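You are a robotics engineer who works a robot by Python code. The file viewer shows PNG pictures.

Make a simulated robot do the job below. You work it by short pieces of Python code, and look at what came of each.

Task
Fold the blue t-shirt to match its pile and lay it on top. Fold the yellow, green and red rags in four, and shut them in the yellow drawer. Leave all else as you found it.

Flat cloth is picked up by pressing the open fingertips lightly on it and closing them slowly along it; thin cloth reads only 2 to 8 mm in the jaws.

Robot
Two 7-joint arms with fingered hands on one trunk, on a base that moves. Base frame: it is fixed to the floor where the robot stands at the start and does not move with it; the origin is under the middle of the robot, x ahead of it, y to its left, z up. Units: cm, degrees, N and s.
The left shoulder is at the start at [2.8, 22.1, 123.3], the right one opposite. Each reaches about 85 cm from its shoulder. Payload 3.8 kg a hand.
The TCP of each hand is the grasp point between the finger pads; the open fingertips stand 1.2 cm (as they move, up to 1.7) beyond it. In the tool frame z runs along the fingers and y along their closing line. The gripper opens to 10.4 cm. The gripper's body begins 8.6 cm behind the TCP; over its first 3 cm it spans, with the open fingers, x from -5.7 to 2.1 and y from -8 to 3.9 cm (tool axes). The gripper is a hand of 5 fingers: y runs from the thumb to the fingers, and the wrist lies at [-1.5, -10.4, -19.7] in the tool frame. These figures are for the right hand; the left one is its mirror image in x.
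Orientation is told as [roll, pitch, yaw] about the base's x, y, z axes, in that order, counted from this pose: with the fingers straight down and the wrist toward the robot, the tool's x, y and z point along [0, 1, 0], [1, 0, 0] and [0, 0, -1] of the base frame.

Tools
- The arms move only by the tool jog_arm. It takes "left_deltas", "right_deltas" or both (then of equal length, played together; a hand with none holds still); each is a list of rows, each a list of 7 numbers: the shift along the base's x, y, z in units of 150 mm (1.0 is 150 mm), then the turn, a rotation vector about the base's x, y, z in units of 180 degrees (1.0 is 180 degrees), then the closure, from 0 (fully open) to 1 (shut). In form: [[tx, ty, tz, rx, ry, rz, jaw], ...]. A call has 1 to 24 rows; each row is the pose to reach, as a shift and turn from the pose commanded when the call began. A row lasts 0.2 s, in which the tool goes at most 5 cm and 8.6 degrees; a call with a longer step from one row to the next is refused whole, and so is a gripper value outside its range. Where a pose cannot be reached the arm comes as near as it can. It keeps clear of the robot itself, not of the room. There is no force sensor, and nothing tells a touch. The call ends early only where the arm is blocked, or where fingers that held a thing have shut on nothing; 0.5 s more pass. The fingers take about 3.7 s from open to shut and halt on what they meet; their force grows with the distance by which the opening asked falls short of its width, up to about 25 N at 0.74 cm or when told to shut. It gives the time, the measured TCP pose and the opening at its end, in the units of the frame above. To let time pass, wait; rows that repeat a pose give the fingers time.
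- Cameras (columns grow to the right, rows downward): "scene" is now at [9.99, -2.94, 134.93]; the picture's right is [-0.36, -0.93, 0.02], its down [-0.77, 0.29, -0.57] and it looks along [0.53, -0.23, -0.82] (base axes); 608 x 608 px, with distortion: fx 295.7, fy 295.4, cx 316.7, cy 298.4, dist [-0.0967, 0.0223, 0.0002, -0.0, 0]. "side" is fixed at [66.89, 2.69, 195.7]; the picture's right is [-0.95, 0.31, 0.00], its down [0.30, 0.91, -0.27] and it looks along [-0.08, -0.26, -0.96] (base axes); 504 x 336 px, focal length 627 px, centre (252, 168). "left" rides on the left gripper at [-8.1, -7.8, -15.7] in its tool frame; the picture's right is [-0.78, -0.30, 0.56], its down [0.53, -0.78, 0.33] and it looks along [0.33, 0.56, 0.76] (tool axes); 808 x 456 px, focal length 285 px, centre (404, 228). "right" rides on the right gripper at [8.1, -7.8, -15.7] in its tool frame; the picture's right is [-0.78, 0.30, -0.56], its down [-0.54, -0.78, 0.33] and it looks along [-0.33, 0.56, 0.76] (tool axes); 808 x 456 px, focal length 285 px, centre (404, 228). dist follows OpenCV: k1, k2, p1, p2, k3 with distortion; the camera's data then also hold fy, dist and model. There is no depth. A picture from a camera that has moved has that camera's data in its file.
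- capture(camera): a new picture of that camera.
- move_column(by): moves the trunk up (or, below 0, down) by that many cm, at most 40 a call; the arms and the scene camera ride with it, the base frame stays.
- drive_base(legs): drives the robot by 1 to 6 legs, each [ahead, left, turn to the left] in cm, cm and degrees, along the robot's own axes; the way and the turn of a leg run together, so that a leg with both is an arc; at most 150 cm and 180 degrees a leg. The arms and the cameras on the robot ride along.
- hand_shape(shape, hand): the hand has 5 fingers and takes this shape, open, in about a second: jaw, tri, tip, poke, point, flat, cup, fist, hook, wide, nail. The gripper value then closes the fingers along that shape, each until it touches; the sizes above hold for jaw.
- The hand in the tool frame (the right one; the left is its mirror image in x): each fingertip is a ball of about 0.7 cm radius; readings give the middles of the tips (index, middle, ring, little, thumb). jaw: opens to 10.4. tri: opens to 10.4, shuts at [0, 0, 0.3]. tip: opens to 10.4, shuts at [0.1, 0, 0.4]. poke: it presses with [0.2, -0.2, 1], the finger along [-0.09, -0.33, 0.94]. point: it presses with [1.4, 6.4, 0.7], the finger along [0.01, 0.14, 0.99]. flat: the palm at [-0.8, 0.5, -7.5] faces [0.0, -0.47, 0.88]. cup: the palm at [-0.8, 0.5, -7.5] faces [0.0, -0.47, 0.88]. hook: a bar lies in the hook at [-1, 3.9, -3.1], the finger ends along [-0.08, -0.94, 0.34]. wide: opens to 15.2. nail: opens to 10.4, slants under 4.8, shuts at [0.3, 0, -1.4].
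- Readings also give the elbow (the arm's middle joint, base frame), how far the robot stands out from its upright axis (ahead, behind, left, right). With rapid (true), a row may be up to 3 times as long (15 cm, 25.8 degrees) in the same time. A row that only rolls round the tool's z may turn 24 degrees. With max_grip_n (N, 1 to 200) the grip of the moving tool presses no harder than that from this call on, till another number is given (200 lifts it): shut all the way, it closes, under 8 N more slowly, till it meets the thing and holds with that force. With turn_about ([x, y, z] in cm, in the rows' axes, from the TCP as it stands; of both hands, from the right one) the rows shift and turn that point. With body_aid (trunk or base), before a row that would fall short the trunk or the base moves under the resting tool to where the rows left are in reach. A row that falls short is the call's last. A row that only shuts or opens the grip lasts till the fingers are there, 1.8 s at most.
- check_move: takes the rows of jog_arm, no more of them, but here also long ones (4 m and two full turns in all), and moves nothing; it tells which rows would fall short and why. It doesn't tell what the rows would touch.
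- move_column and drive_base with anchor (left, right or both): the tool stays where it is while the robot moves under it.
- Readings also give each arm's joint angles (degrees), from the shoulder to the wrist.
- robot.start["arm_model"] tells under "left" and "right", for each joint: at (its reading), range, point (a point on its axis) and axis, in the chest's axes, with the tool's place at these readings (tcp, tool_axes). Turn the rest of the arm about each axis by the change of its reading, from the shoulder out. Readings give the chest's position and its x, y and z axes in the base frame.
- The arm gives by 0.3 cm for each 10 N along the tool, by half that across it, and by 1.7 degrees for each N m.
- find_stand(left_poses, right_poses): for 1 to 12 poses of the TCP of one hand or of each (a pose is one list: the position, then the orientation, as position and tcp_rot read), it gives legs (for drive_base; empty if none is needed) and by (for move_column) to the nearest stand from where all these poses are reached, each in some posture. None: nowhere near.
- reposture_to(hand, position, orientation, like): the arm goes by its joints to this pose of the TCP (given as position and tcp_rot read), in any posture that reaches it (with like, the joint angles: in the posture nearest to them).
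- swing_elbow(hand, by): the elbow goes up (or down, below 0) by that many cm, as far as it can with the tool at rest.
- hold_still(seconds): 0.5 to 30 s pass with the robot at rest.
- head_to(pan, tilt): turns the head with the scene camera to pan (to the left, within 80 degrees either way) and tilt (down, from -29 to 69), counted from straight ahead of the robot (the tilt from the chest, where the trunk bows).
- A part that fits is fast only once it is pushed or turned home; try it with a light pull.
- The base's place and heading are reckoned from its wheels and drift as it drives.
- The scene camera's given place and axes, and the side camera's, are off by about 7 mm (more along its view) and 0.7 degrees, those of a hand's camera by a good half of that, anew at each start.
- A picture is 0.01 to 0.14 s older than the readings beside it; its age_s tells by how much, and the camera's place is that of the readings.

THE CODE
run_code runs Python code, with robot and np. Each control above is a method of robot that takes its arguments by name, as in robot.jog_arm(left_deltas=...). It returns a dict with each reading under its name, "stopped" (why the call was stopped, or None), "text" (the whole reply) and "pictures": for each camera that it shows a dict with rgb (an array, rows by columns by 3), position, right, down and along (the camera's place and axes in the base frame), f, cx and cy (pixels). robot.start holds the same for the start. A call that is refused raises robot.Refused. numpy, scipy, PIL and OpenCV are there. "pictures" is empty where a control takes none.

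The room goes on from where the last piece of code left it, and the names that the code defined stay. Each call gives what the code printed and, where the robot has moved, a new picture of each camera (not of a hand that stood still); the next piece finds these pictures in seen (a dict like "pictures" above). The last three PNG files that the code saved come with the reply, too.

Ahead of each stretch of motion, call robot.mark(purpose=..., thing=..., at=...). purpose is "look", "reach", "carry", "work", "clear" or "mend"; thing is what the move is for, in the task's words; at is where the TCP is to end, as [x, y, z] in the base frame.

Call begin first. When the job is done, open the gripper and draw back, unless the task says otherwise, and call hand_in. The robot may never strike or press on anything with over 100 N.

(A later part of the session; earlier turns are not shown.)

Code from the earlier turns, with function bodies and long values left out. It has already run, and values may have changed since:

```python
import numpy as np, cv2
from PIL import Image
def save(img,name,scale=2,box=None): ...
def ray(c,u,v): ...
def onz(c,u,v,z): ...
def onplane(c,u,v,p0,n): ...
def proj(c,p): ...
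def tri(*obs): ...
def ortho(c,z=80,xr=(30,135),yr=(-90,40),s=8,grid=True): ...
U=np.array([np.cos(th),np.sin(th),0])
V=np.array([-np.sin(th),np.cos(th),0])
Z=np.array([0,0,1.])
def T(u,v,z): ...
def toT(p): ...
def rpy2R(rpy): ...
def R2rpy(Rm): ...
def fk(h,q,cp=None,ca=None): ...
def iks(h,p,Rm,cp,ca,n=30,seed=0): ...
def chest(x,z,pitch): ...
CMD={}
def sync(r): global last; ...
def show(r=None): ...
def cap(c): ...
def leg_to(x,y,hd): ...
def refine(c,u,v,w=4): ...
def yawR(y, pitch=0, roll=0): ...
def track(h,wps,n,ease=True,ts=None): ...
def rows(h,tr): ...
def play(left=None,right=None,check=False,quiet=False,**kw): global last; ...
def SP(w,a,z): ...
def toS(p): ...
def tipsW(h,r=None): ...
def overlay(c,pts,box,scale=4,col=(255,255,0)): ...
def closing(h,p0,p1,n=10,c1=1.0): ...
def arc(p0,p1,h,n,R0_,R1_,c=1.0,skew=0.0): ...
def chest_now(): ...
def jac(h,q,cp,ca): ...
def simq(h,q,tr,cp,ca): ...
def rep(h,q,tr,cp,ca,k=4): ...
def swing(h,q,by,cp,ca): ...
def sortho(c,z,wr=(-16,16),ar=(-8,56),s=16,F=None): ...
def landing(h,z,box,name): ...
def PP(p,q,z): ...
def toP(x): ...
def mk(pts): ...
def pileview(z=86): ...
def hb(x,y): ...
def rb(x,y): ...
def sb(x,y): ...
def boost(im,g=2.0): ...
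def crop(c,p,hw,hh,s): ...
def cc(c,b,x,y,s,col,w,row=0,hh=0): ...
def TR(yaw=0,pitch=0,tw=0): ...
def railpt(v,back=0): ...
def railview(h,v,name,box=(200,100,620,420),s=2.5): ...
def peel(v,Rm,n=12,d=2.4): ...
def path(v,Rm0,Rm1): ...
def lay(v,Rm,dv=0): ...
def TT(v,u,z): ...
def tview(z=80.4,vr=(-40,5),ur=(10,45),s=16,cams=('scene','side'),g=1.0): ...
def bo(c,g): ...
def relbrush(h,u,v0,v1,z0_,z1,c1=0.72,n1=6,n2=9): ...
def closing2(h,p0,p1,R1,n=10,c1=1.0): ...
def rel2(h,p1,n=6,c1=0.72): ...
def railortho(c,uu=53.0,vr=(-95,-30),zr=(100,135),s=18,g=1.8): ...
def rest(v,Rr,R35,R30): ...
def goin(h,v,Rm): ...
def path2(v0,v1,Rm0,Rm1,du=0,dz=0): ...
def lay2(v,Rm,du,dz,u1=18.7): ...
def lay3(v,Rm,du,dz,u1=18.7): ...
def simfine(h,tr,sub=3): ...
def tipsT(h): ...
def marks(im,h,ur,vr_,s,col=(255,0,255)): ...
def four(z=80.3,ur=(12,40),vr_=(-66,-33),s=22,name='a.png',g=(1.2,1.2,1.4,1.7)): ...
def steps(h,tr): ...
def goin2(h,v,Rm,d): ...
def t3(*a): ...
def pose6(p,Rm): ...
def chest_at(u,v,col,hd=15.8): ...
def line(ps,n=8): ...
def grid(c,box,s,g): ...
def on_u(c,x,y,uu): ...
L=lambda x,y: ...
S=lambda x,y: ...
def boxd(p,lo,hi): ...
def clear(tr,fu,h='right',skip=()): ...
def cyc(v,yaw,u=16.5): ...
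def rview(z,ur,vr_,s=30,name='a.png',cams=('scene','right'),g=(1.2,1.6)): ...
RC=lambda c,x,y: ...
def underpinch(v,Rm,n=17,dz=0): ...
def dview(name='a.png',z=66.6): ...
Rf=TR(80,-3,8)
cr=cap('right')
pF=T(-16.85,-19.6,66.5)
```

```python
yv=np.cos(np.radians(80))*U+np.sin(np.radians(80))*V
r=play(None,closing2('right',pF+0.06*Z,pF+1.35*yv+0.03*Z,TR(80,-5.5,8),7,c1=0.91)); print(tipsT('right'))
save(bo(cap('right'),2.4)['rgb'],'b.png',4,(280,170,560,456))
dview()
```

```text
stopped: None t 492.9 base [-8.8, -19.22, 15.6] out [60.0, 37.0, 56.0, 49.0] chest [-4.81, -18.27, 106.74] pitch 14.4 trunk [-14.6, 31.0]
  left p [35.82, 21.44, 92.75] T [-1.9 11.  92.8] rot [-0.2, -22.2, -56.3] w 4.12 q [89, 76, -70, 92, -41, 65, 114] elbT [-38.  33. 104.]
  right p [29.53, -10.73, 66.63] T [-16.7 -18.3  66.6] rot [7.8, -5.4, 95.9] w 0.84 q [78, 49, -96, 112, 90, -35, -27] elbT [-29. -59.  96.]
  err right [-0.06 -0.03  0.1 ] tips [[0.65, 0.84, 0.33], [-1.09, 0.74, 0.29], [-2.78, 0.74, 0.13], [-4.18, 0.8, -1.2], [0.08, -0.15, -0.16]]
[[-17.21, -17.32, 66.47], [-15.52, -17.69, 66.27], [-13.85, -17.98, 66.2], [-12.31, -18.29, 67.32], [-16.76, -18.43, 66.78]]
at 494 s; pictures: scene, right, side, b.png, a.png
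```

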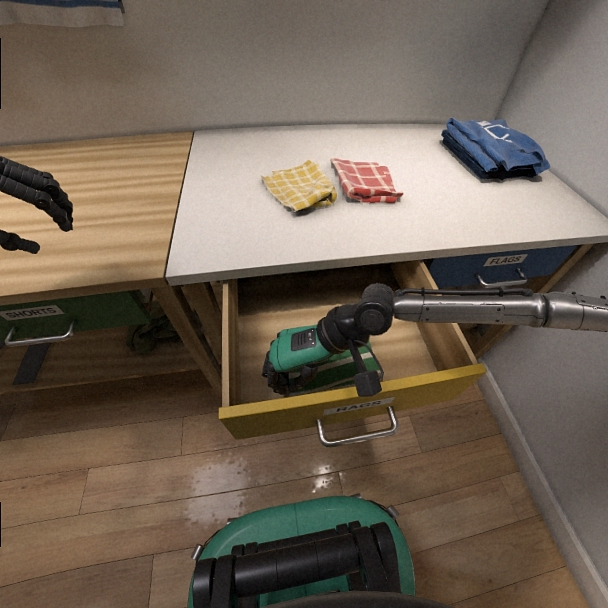

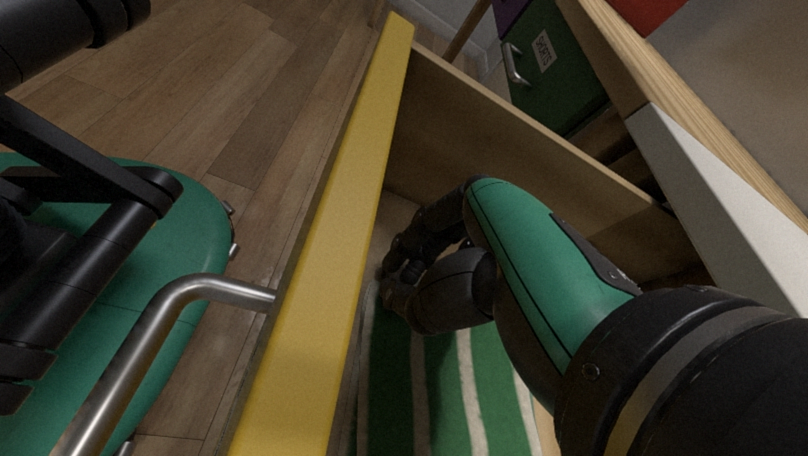

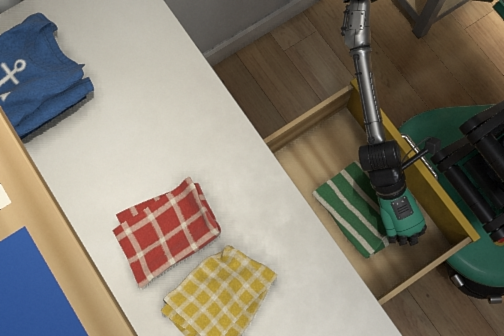

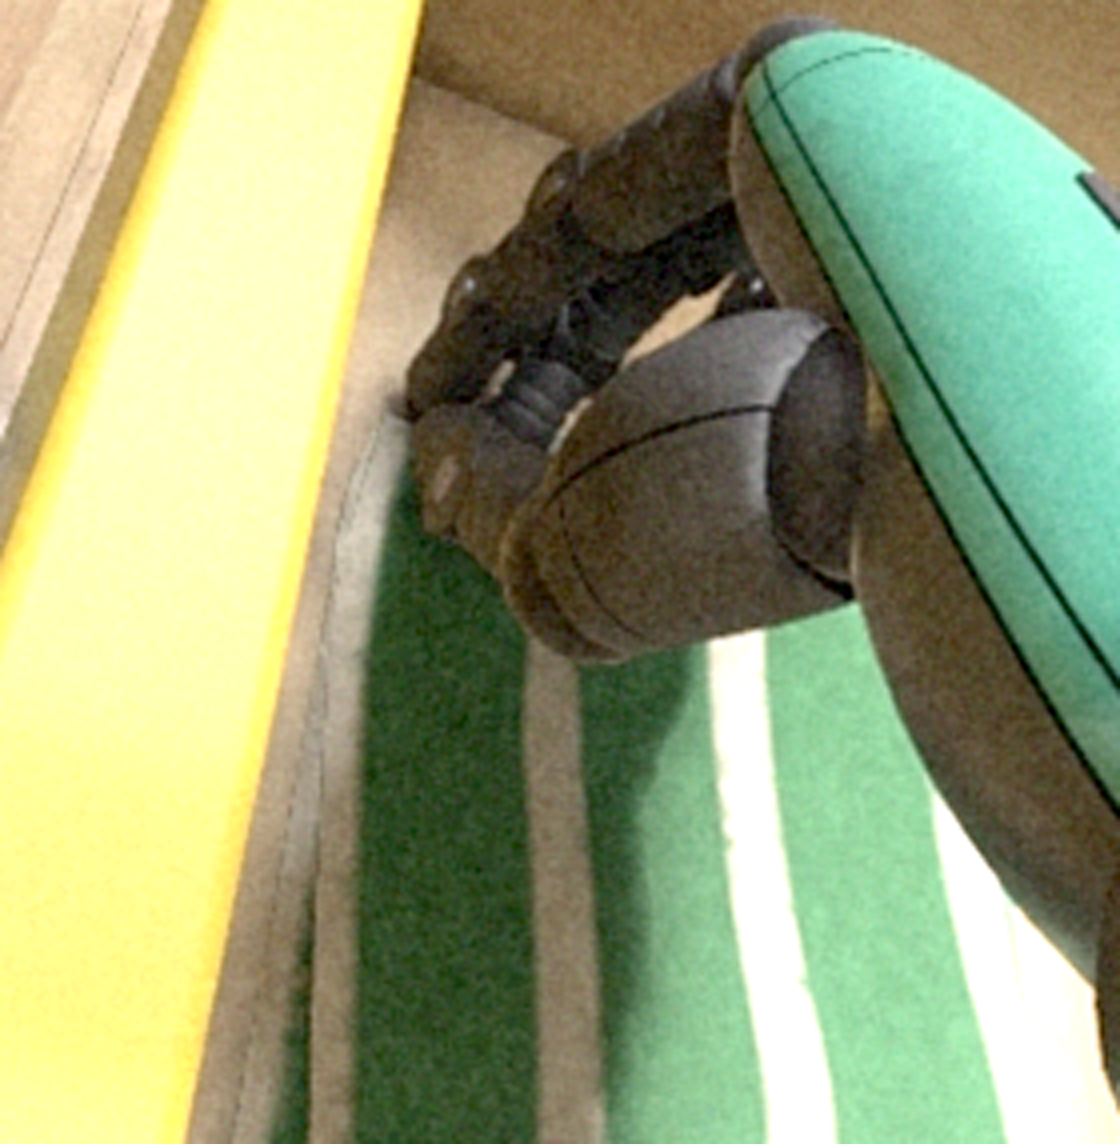

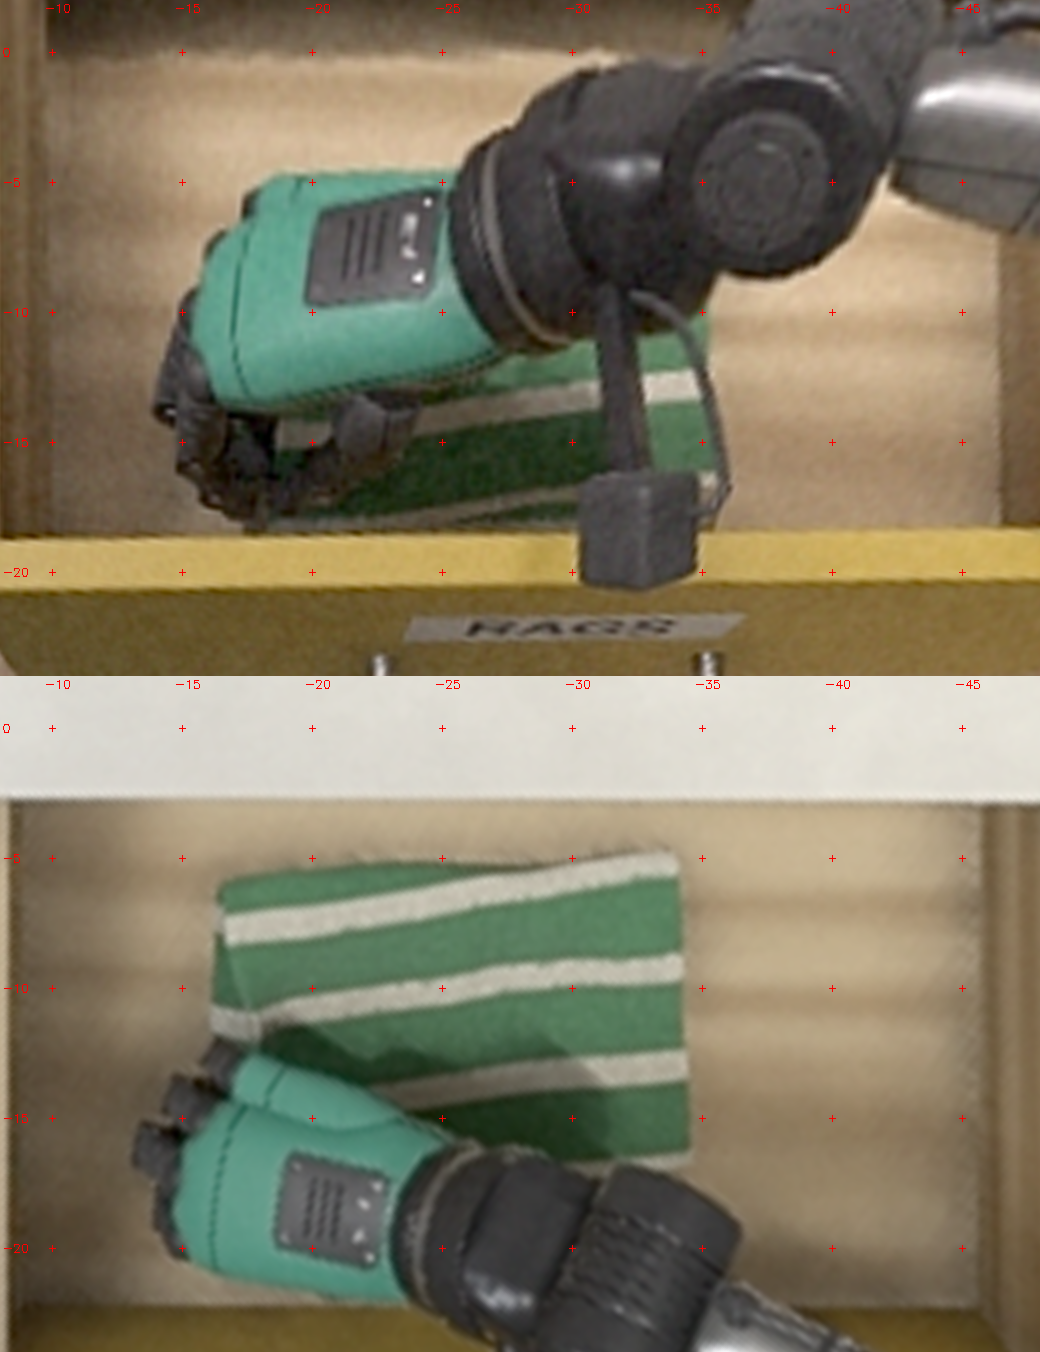

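```python
cp,ca=chest_now()
p=CMD['right'][0]
t1=track('right',[(p+0.7*Z+0.3*V,TR(80,3,8),0.8),(p+2.5*Z+0.3*V+0.3*U,TR(80,3,7),0.66)],6,ease=False,ts=[3,6])
sv=list(CMD['right']); CMD['right']=list(t1[-1])
t2=track('right',[(T(-14,-20,79),TR(74,0,6),0.6),(T(-3,-30,88),TR(42,-2,3),0.55),(T(10,-39.5,88.5),TR(8,-2),0.5)],24)
CMD['right']=sv
print(steps('right',t1+t2),[(i,float(c[0]),c[1],c[2]) for i,c in enumerate(clear(t2,-21.7)) if c[0]<3])
robot.mark(purpose='clear',thing='green rag',at=[float(x) for x in t1[-1][0]])
r=play(None,t1,quiet=True)
robot.mark(purpose='reach',thing='red rag',at=[float(x) for x in T(19,-41.5,84)])
r=play(None,t2)
dview()
rview(80.2,(10,38),(-52,-28),s=28,name='b.png')
```

```text
(np.float64(2.62), np.float64(4.39)) [(0, 2.2, 'lw', 4), (1, 2.4, 'lw', 4), (2, 2.7, 'lw', 4)]
stopped: None t 500.4 base [-8.8, -19.22, 15.5] out [73.0, 37.0, 56.0, 51.0] chest [-4.76, -18.26, 106.69] pitch 14.5 trunk [-14.6, 31.0]
  left p [35.84, 21.44, 92.73] T [-1.8 11.  92.7] rot [-0.2, -22.2, -56.3] w 4.12 q [89, 76, -70, 92, -41, 66, 114] elbT [-38.  33. 104.]
  right p [60.97, -23.89, 88.53] T [ 10.  -39.5  88.5] rot [-0.1, -1.8, 23.9] w 5.08 q [105, 54, -88, 92, 69, -60, 35] elbT [-29. -60. 106.]
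  err right [-0.01 -0.01  0.03] tips [[0.6, 3.23, 0.29], [-1.07, 3.33, 0.33], [-2.82, 3.37, 0.01], [-4.39, 3.61, -1.18], [0.0, -3.3, 0.28]]
at 500 s; pictures: scene, right, side, a.png, b.png
```

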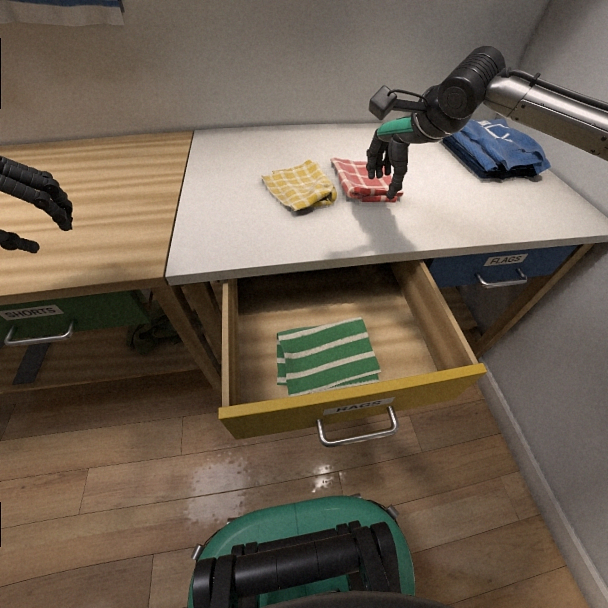

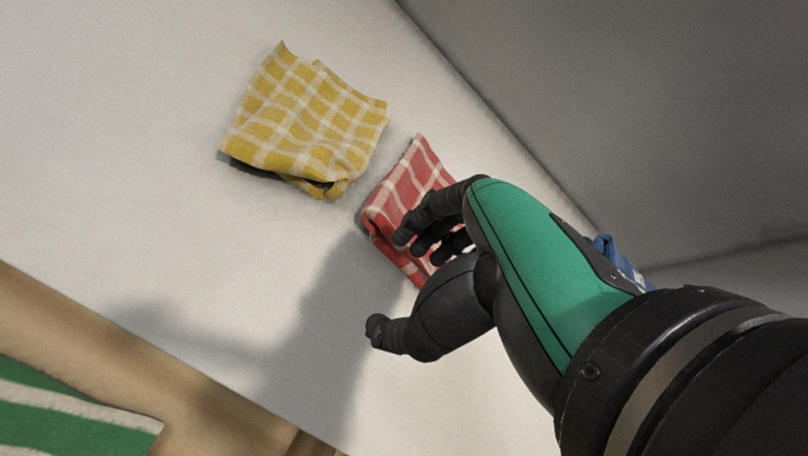

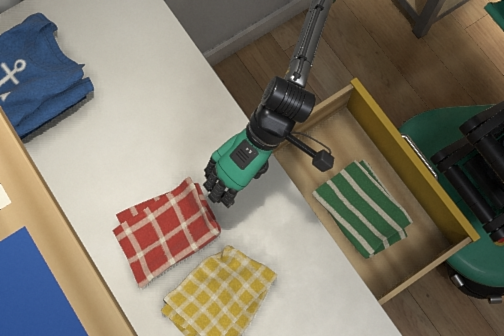

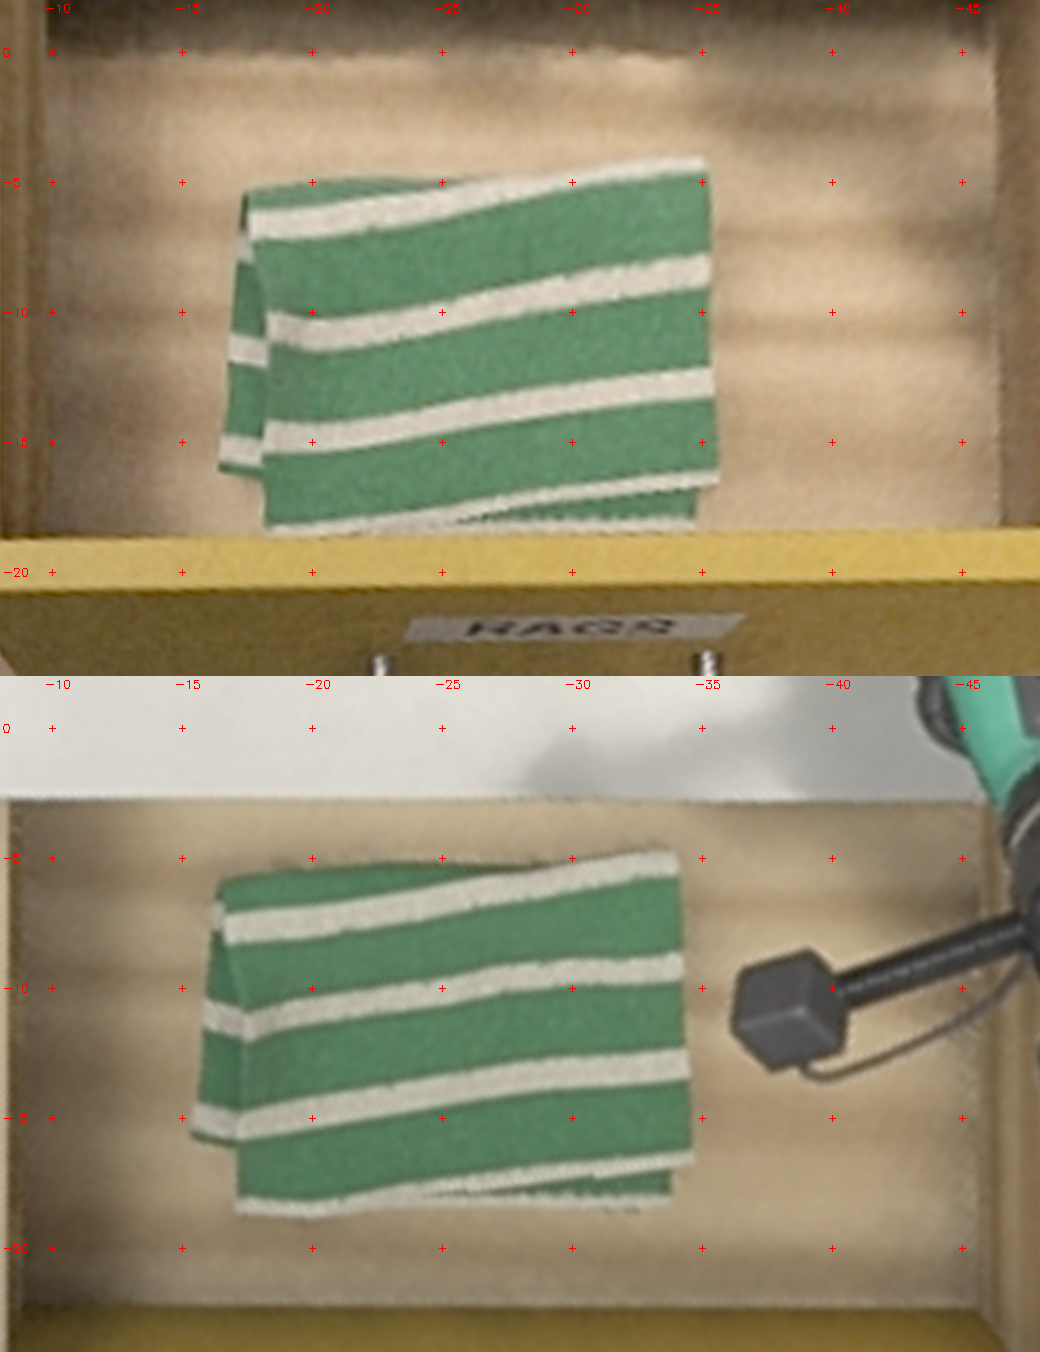

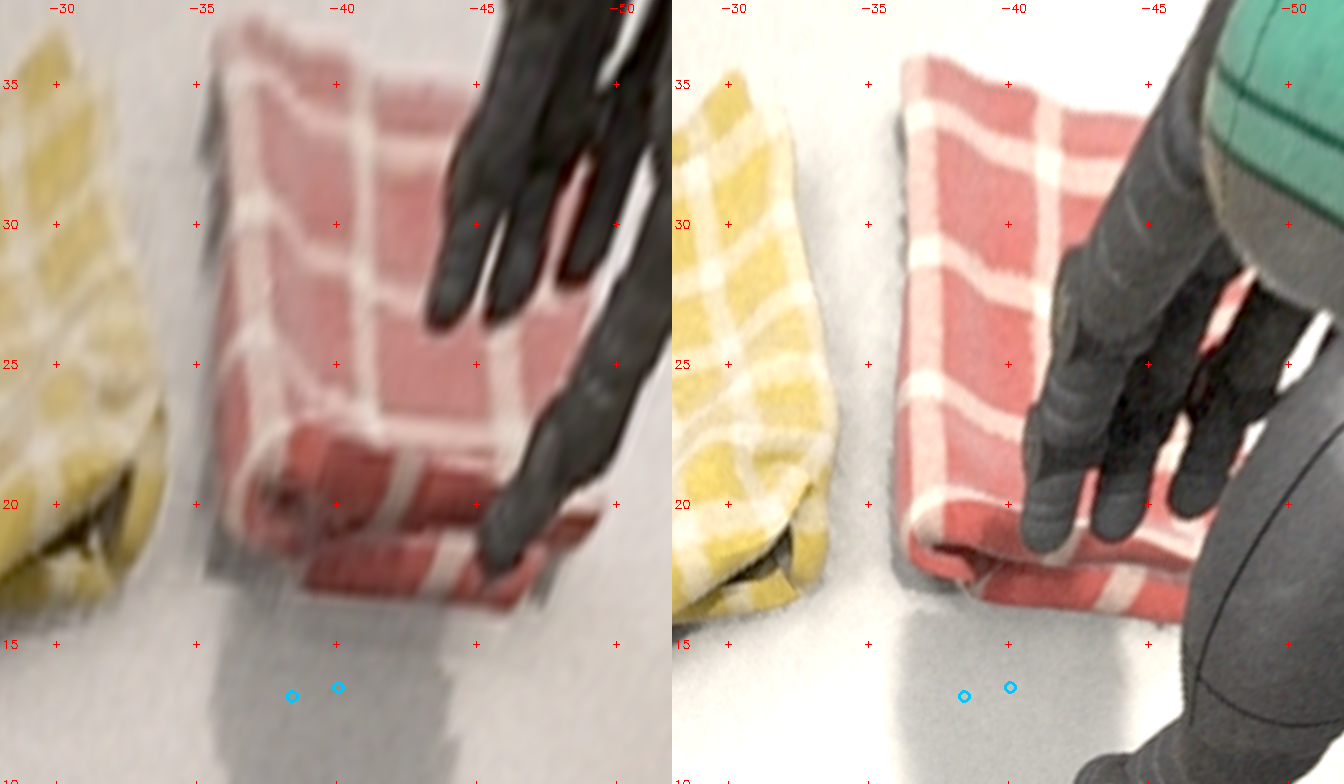

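```python
Rs=TR(-2,6)
pS=T(17.7,-41.6,81.62)
tr=track('right',[(T(16.3,-41.3,85.8),TR(0,5),0.28),(pS,Rs,0.25)],12,ts=[7,12])
r=play(None,tr); print(tipsT('right'))
save(bo(cap('right'),1.5)['rgb'],'b.png',3.5,(240,110,560,400))
save(bo(cap('scene'),1.3)['rgb'],'c.png',8,(310,130,440,230))
```

```text
stopped: None t 503.2 base [-8.8, -19.22, 15.6] out [81.0, 37.0, 56.0, 42.0] chest [-4.79, -18.27, 106.69] pitch 14.4 trunk [-14.6, 31.0]
  left p [35.82, 21.44, 92.75] T [-1.9 11.  92.8] rot [-0.2, -22.2, -56.3] w 4.12 q [89, 76, -70, 92, -41, 66, 114] elbT [-38.  33. 104.]
  right p [68.89, -23.79, 81.74] T [ 17.6 -41.6  81.7] rot [0.0, 5.8, 13.7] w 7.66 q [101, 35, -89, 57, 74, -59, 29] elbT [-22. -53. 104.]
  err right [-0.07  0.02  0.12] tips [[0.54, 4.51, 0.42], [-1.09, 4.62, 0.41], [-2.75, 4.61, 0.03], [-4.17, 4.65, -1.4], [0.02, -4.64, 0.32]]
[[22.1, -41.19, 80.87], [22.15, -42.82, 80.87], [22.12, -44.48, 81.24], [22.25, -45.91, 82.66], [12.99, -41.37, 81.89]]
at 503 s; pictures: scene, right, side, b.png, c.png
```

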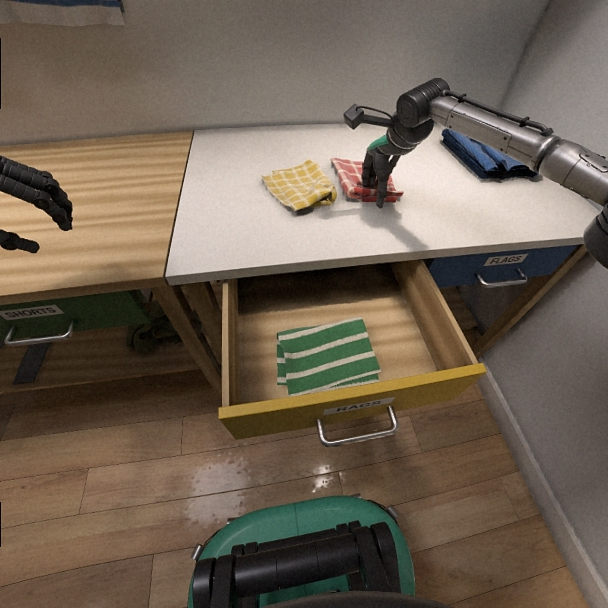

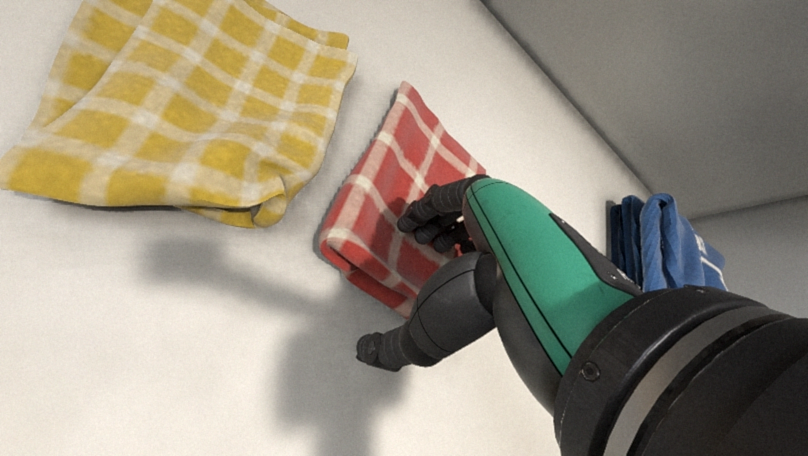

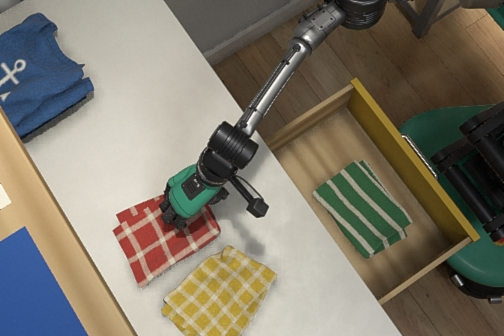

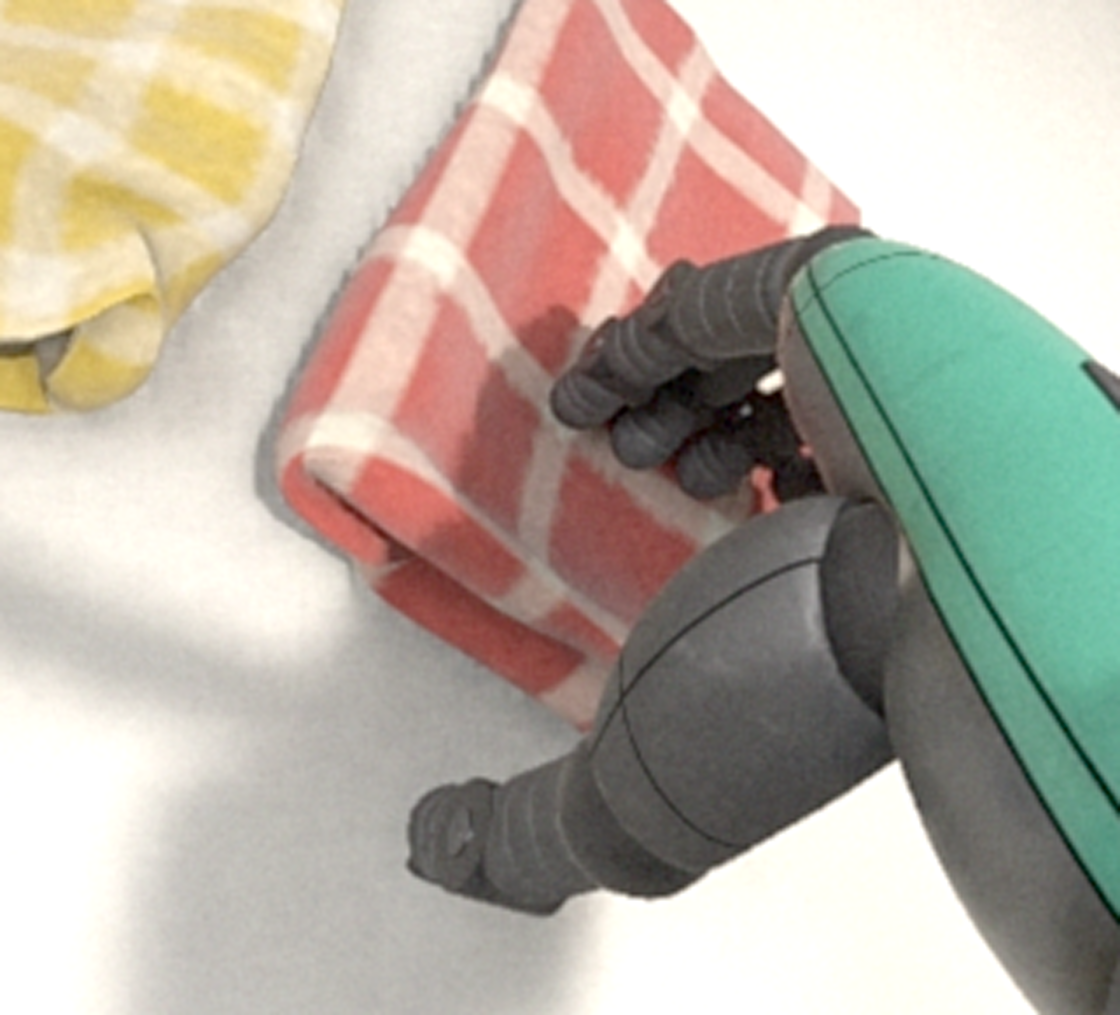

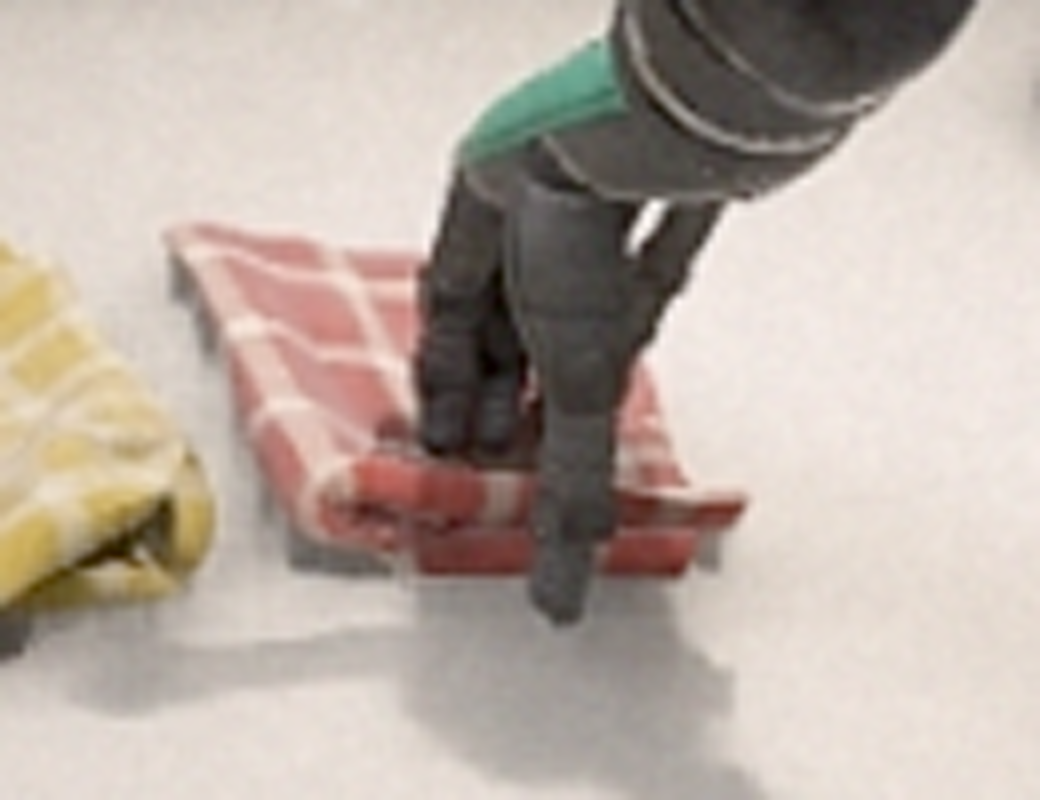

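```python
robot.mark(purpose='carry',thing='red rag',at=[float(x) for x in T(-2.2,-40.5,81.5)])
r=play(None,track('right',[(T(17.5,-41.6,81.5),Rs,0.25),(T(10,-41.6,81.48),Rs,0.25)],10,ts=[1.5,10])); print(tipsT('right'))
save(bo(cap('right'),1.5)['rgb'],'b.png',3.5,(240,60,560,380))
Image.fromarray(sortho(bo(cap('side'),1.3),80.6,(2,32),(-54,-30),30,T)).save('a.png')
```

```text
stopped: None t 505.7 base [-8.8, -19.22, 15.6] out [74.0, 37.0, 56.0, 49.0] chest [-4.83, -18.26, 106.74] pitch 14.4 trunk [-14.6, 31.0]
  left p [35.8, 21.44, 92.74] T [-1.9 11.  92.7] rot [-0.2, -22.2, -56.3] w 4.12 q [89, 76, -70, 92, -41, 65, 114] elbT [-38.  33. 104.]
  right p [61.53, -25.87, 81.66] T [ 10.  -41.6  81.7] rot [0.0, 5.6, 13.9] w 7.64 q [101, 50, -91, 85, 68, -62, 42] elbT [-27. -59. 105.]
  err right [-0.02  0.04  0.18] tips [[0.6, 4.6, 0.36], [-1.09, 4.58, 0.43], [-2.75, 4.61, 0.03], [-4.17, 4.65, -1.4], [0.02, -4.64, 0.32]]
[[14.55, -41.11, 80.85], [14.47, -42.8, 80.79], [14.48, -44.46, 81.18], [14.61, -45.89, 82.6], [5.35, -41.39, 81.79]]
at 506 s; pictures: scene, right, side, b.png, a.png
```

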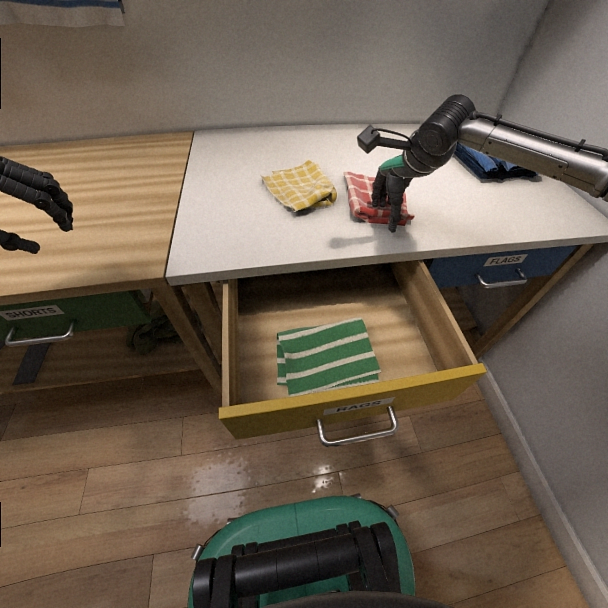

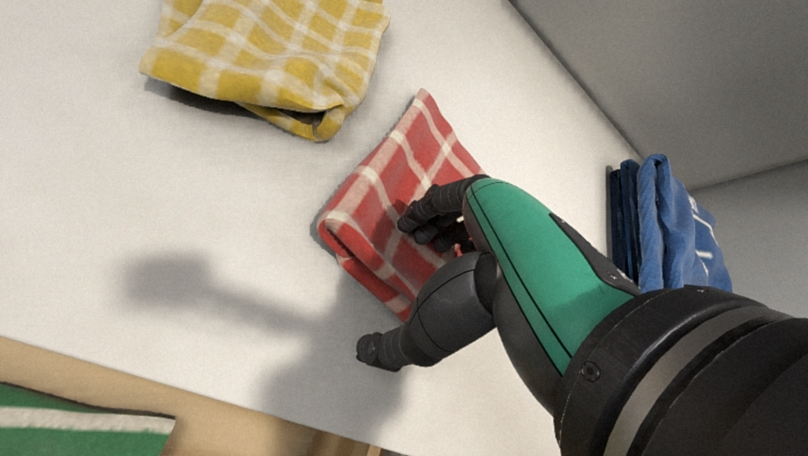

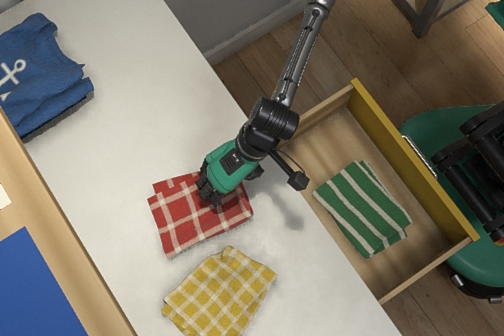

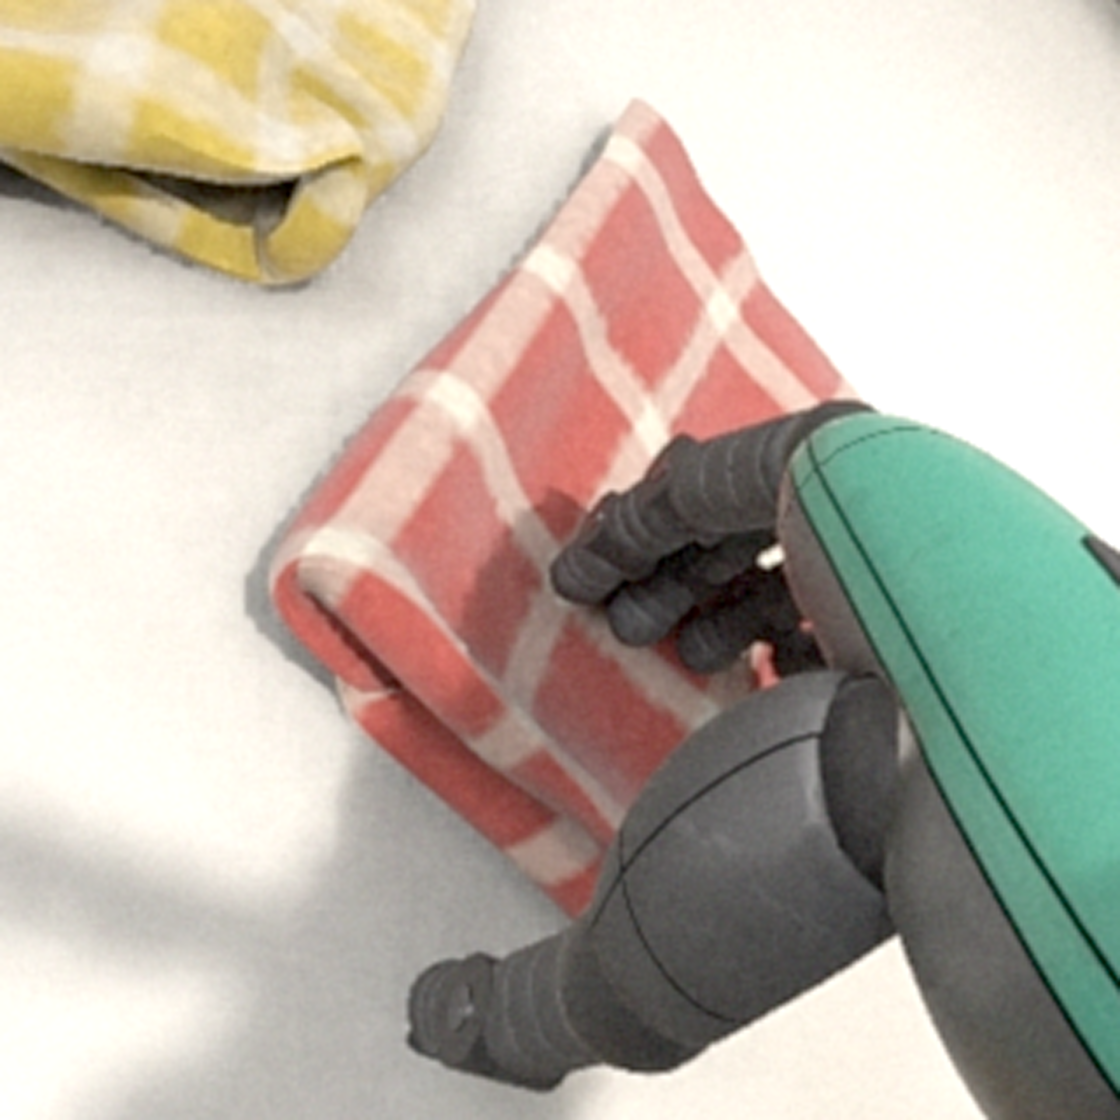

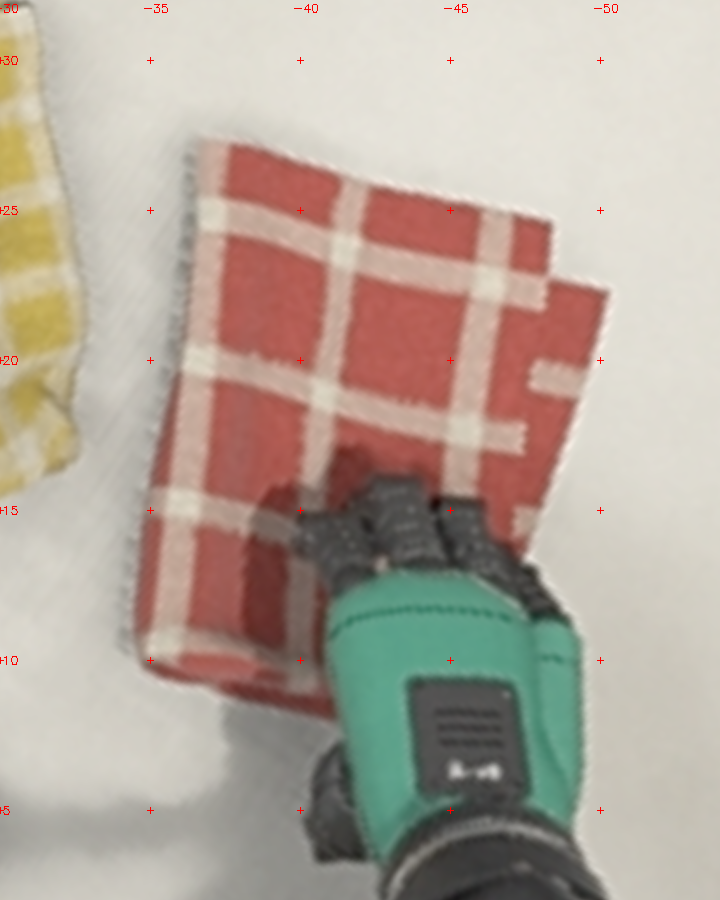

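```python
Rs2=TR(4,6,-2.5)
r=play(None,track('right',[(T(6,-42.0,81.46),TR(2,6,-2.5),0.25),(T(-2.3,-42.1,81.42),Rs2,0.25)],14,ts=[5,14])); print(tipsT('right'))
save(bo(cap('right'),1.5)['rgb'],'b.png',3.5,(240,60,560,380))
rview(80.6,(-10,18),(-54,-30),s=28,cams=('side','right'))
save(bo(cap('left'),1.5)['rgb'],'c.png',8,(420,60,550,180))
```

```text
stopped: None t 509.1 base [-8.8, -19.22, 15.5] out [61.0, 37.0, 56.0, 55.0] chest [-4.81, -18.27, 106.72] pitch 14.4 trunk [-14.6, 31.0]
  left p [35.81, 21.44, 92.75] T [-1.9 11.  92.8] rot [-0.2, -22.2, -56.3] w 4.12 q [89, 76, -70, 92, -41, 65, 114] elbT [-38.  33. 104.]
  right p [49.82, -29.72, 81.66] T [ -2.3 -42.1  81.7] rot [-2.5, 5.5, 19.6] w 7.64 q [102, 71, -92, 117, 62, -65, 48] elbT [-36. -65. 105.]
  err right [-0.03  0.02  0.24] tips [[0.67, 4.65, 0.39], [-1.09, 4.58, 0.43], [-2.75, 4.61, 0.03], [-4.17, 4.65, -1.4], [0.02, -4.64, 0.32]]
[[2.21, -41.12, 80.8], [2.26, -42.88, 80.84], [2.44, -44.51, 81.31], [2.72, -45.86, 82.79], [-6.96, -42.38, 81.79]]
at 509 s; pictures: scene, right, side, b.png, a.png, c.png
```

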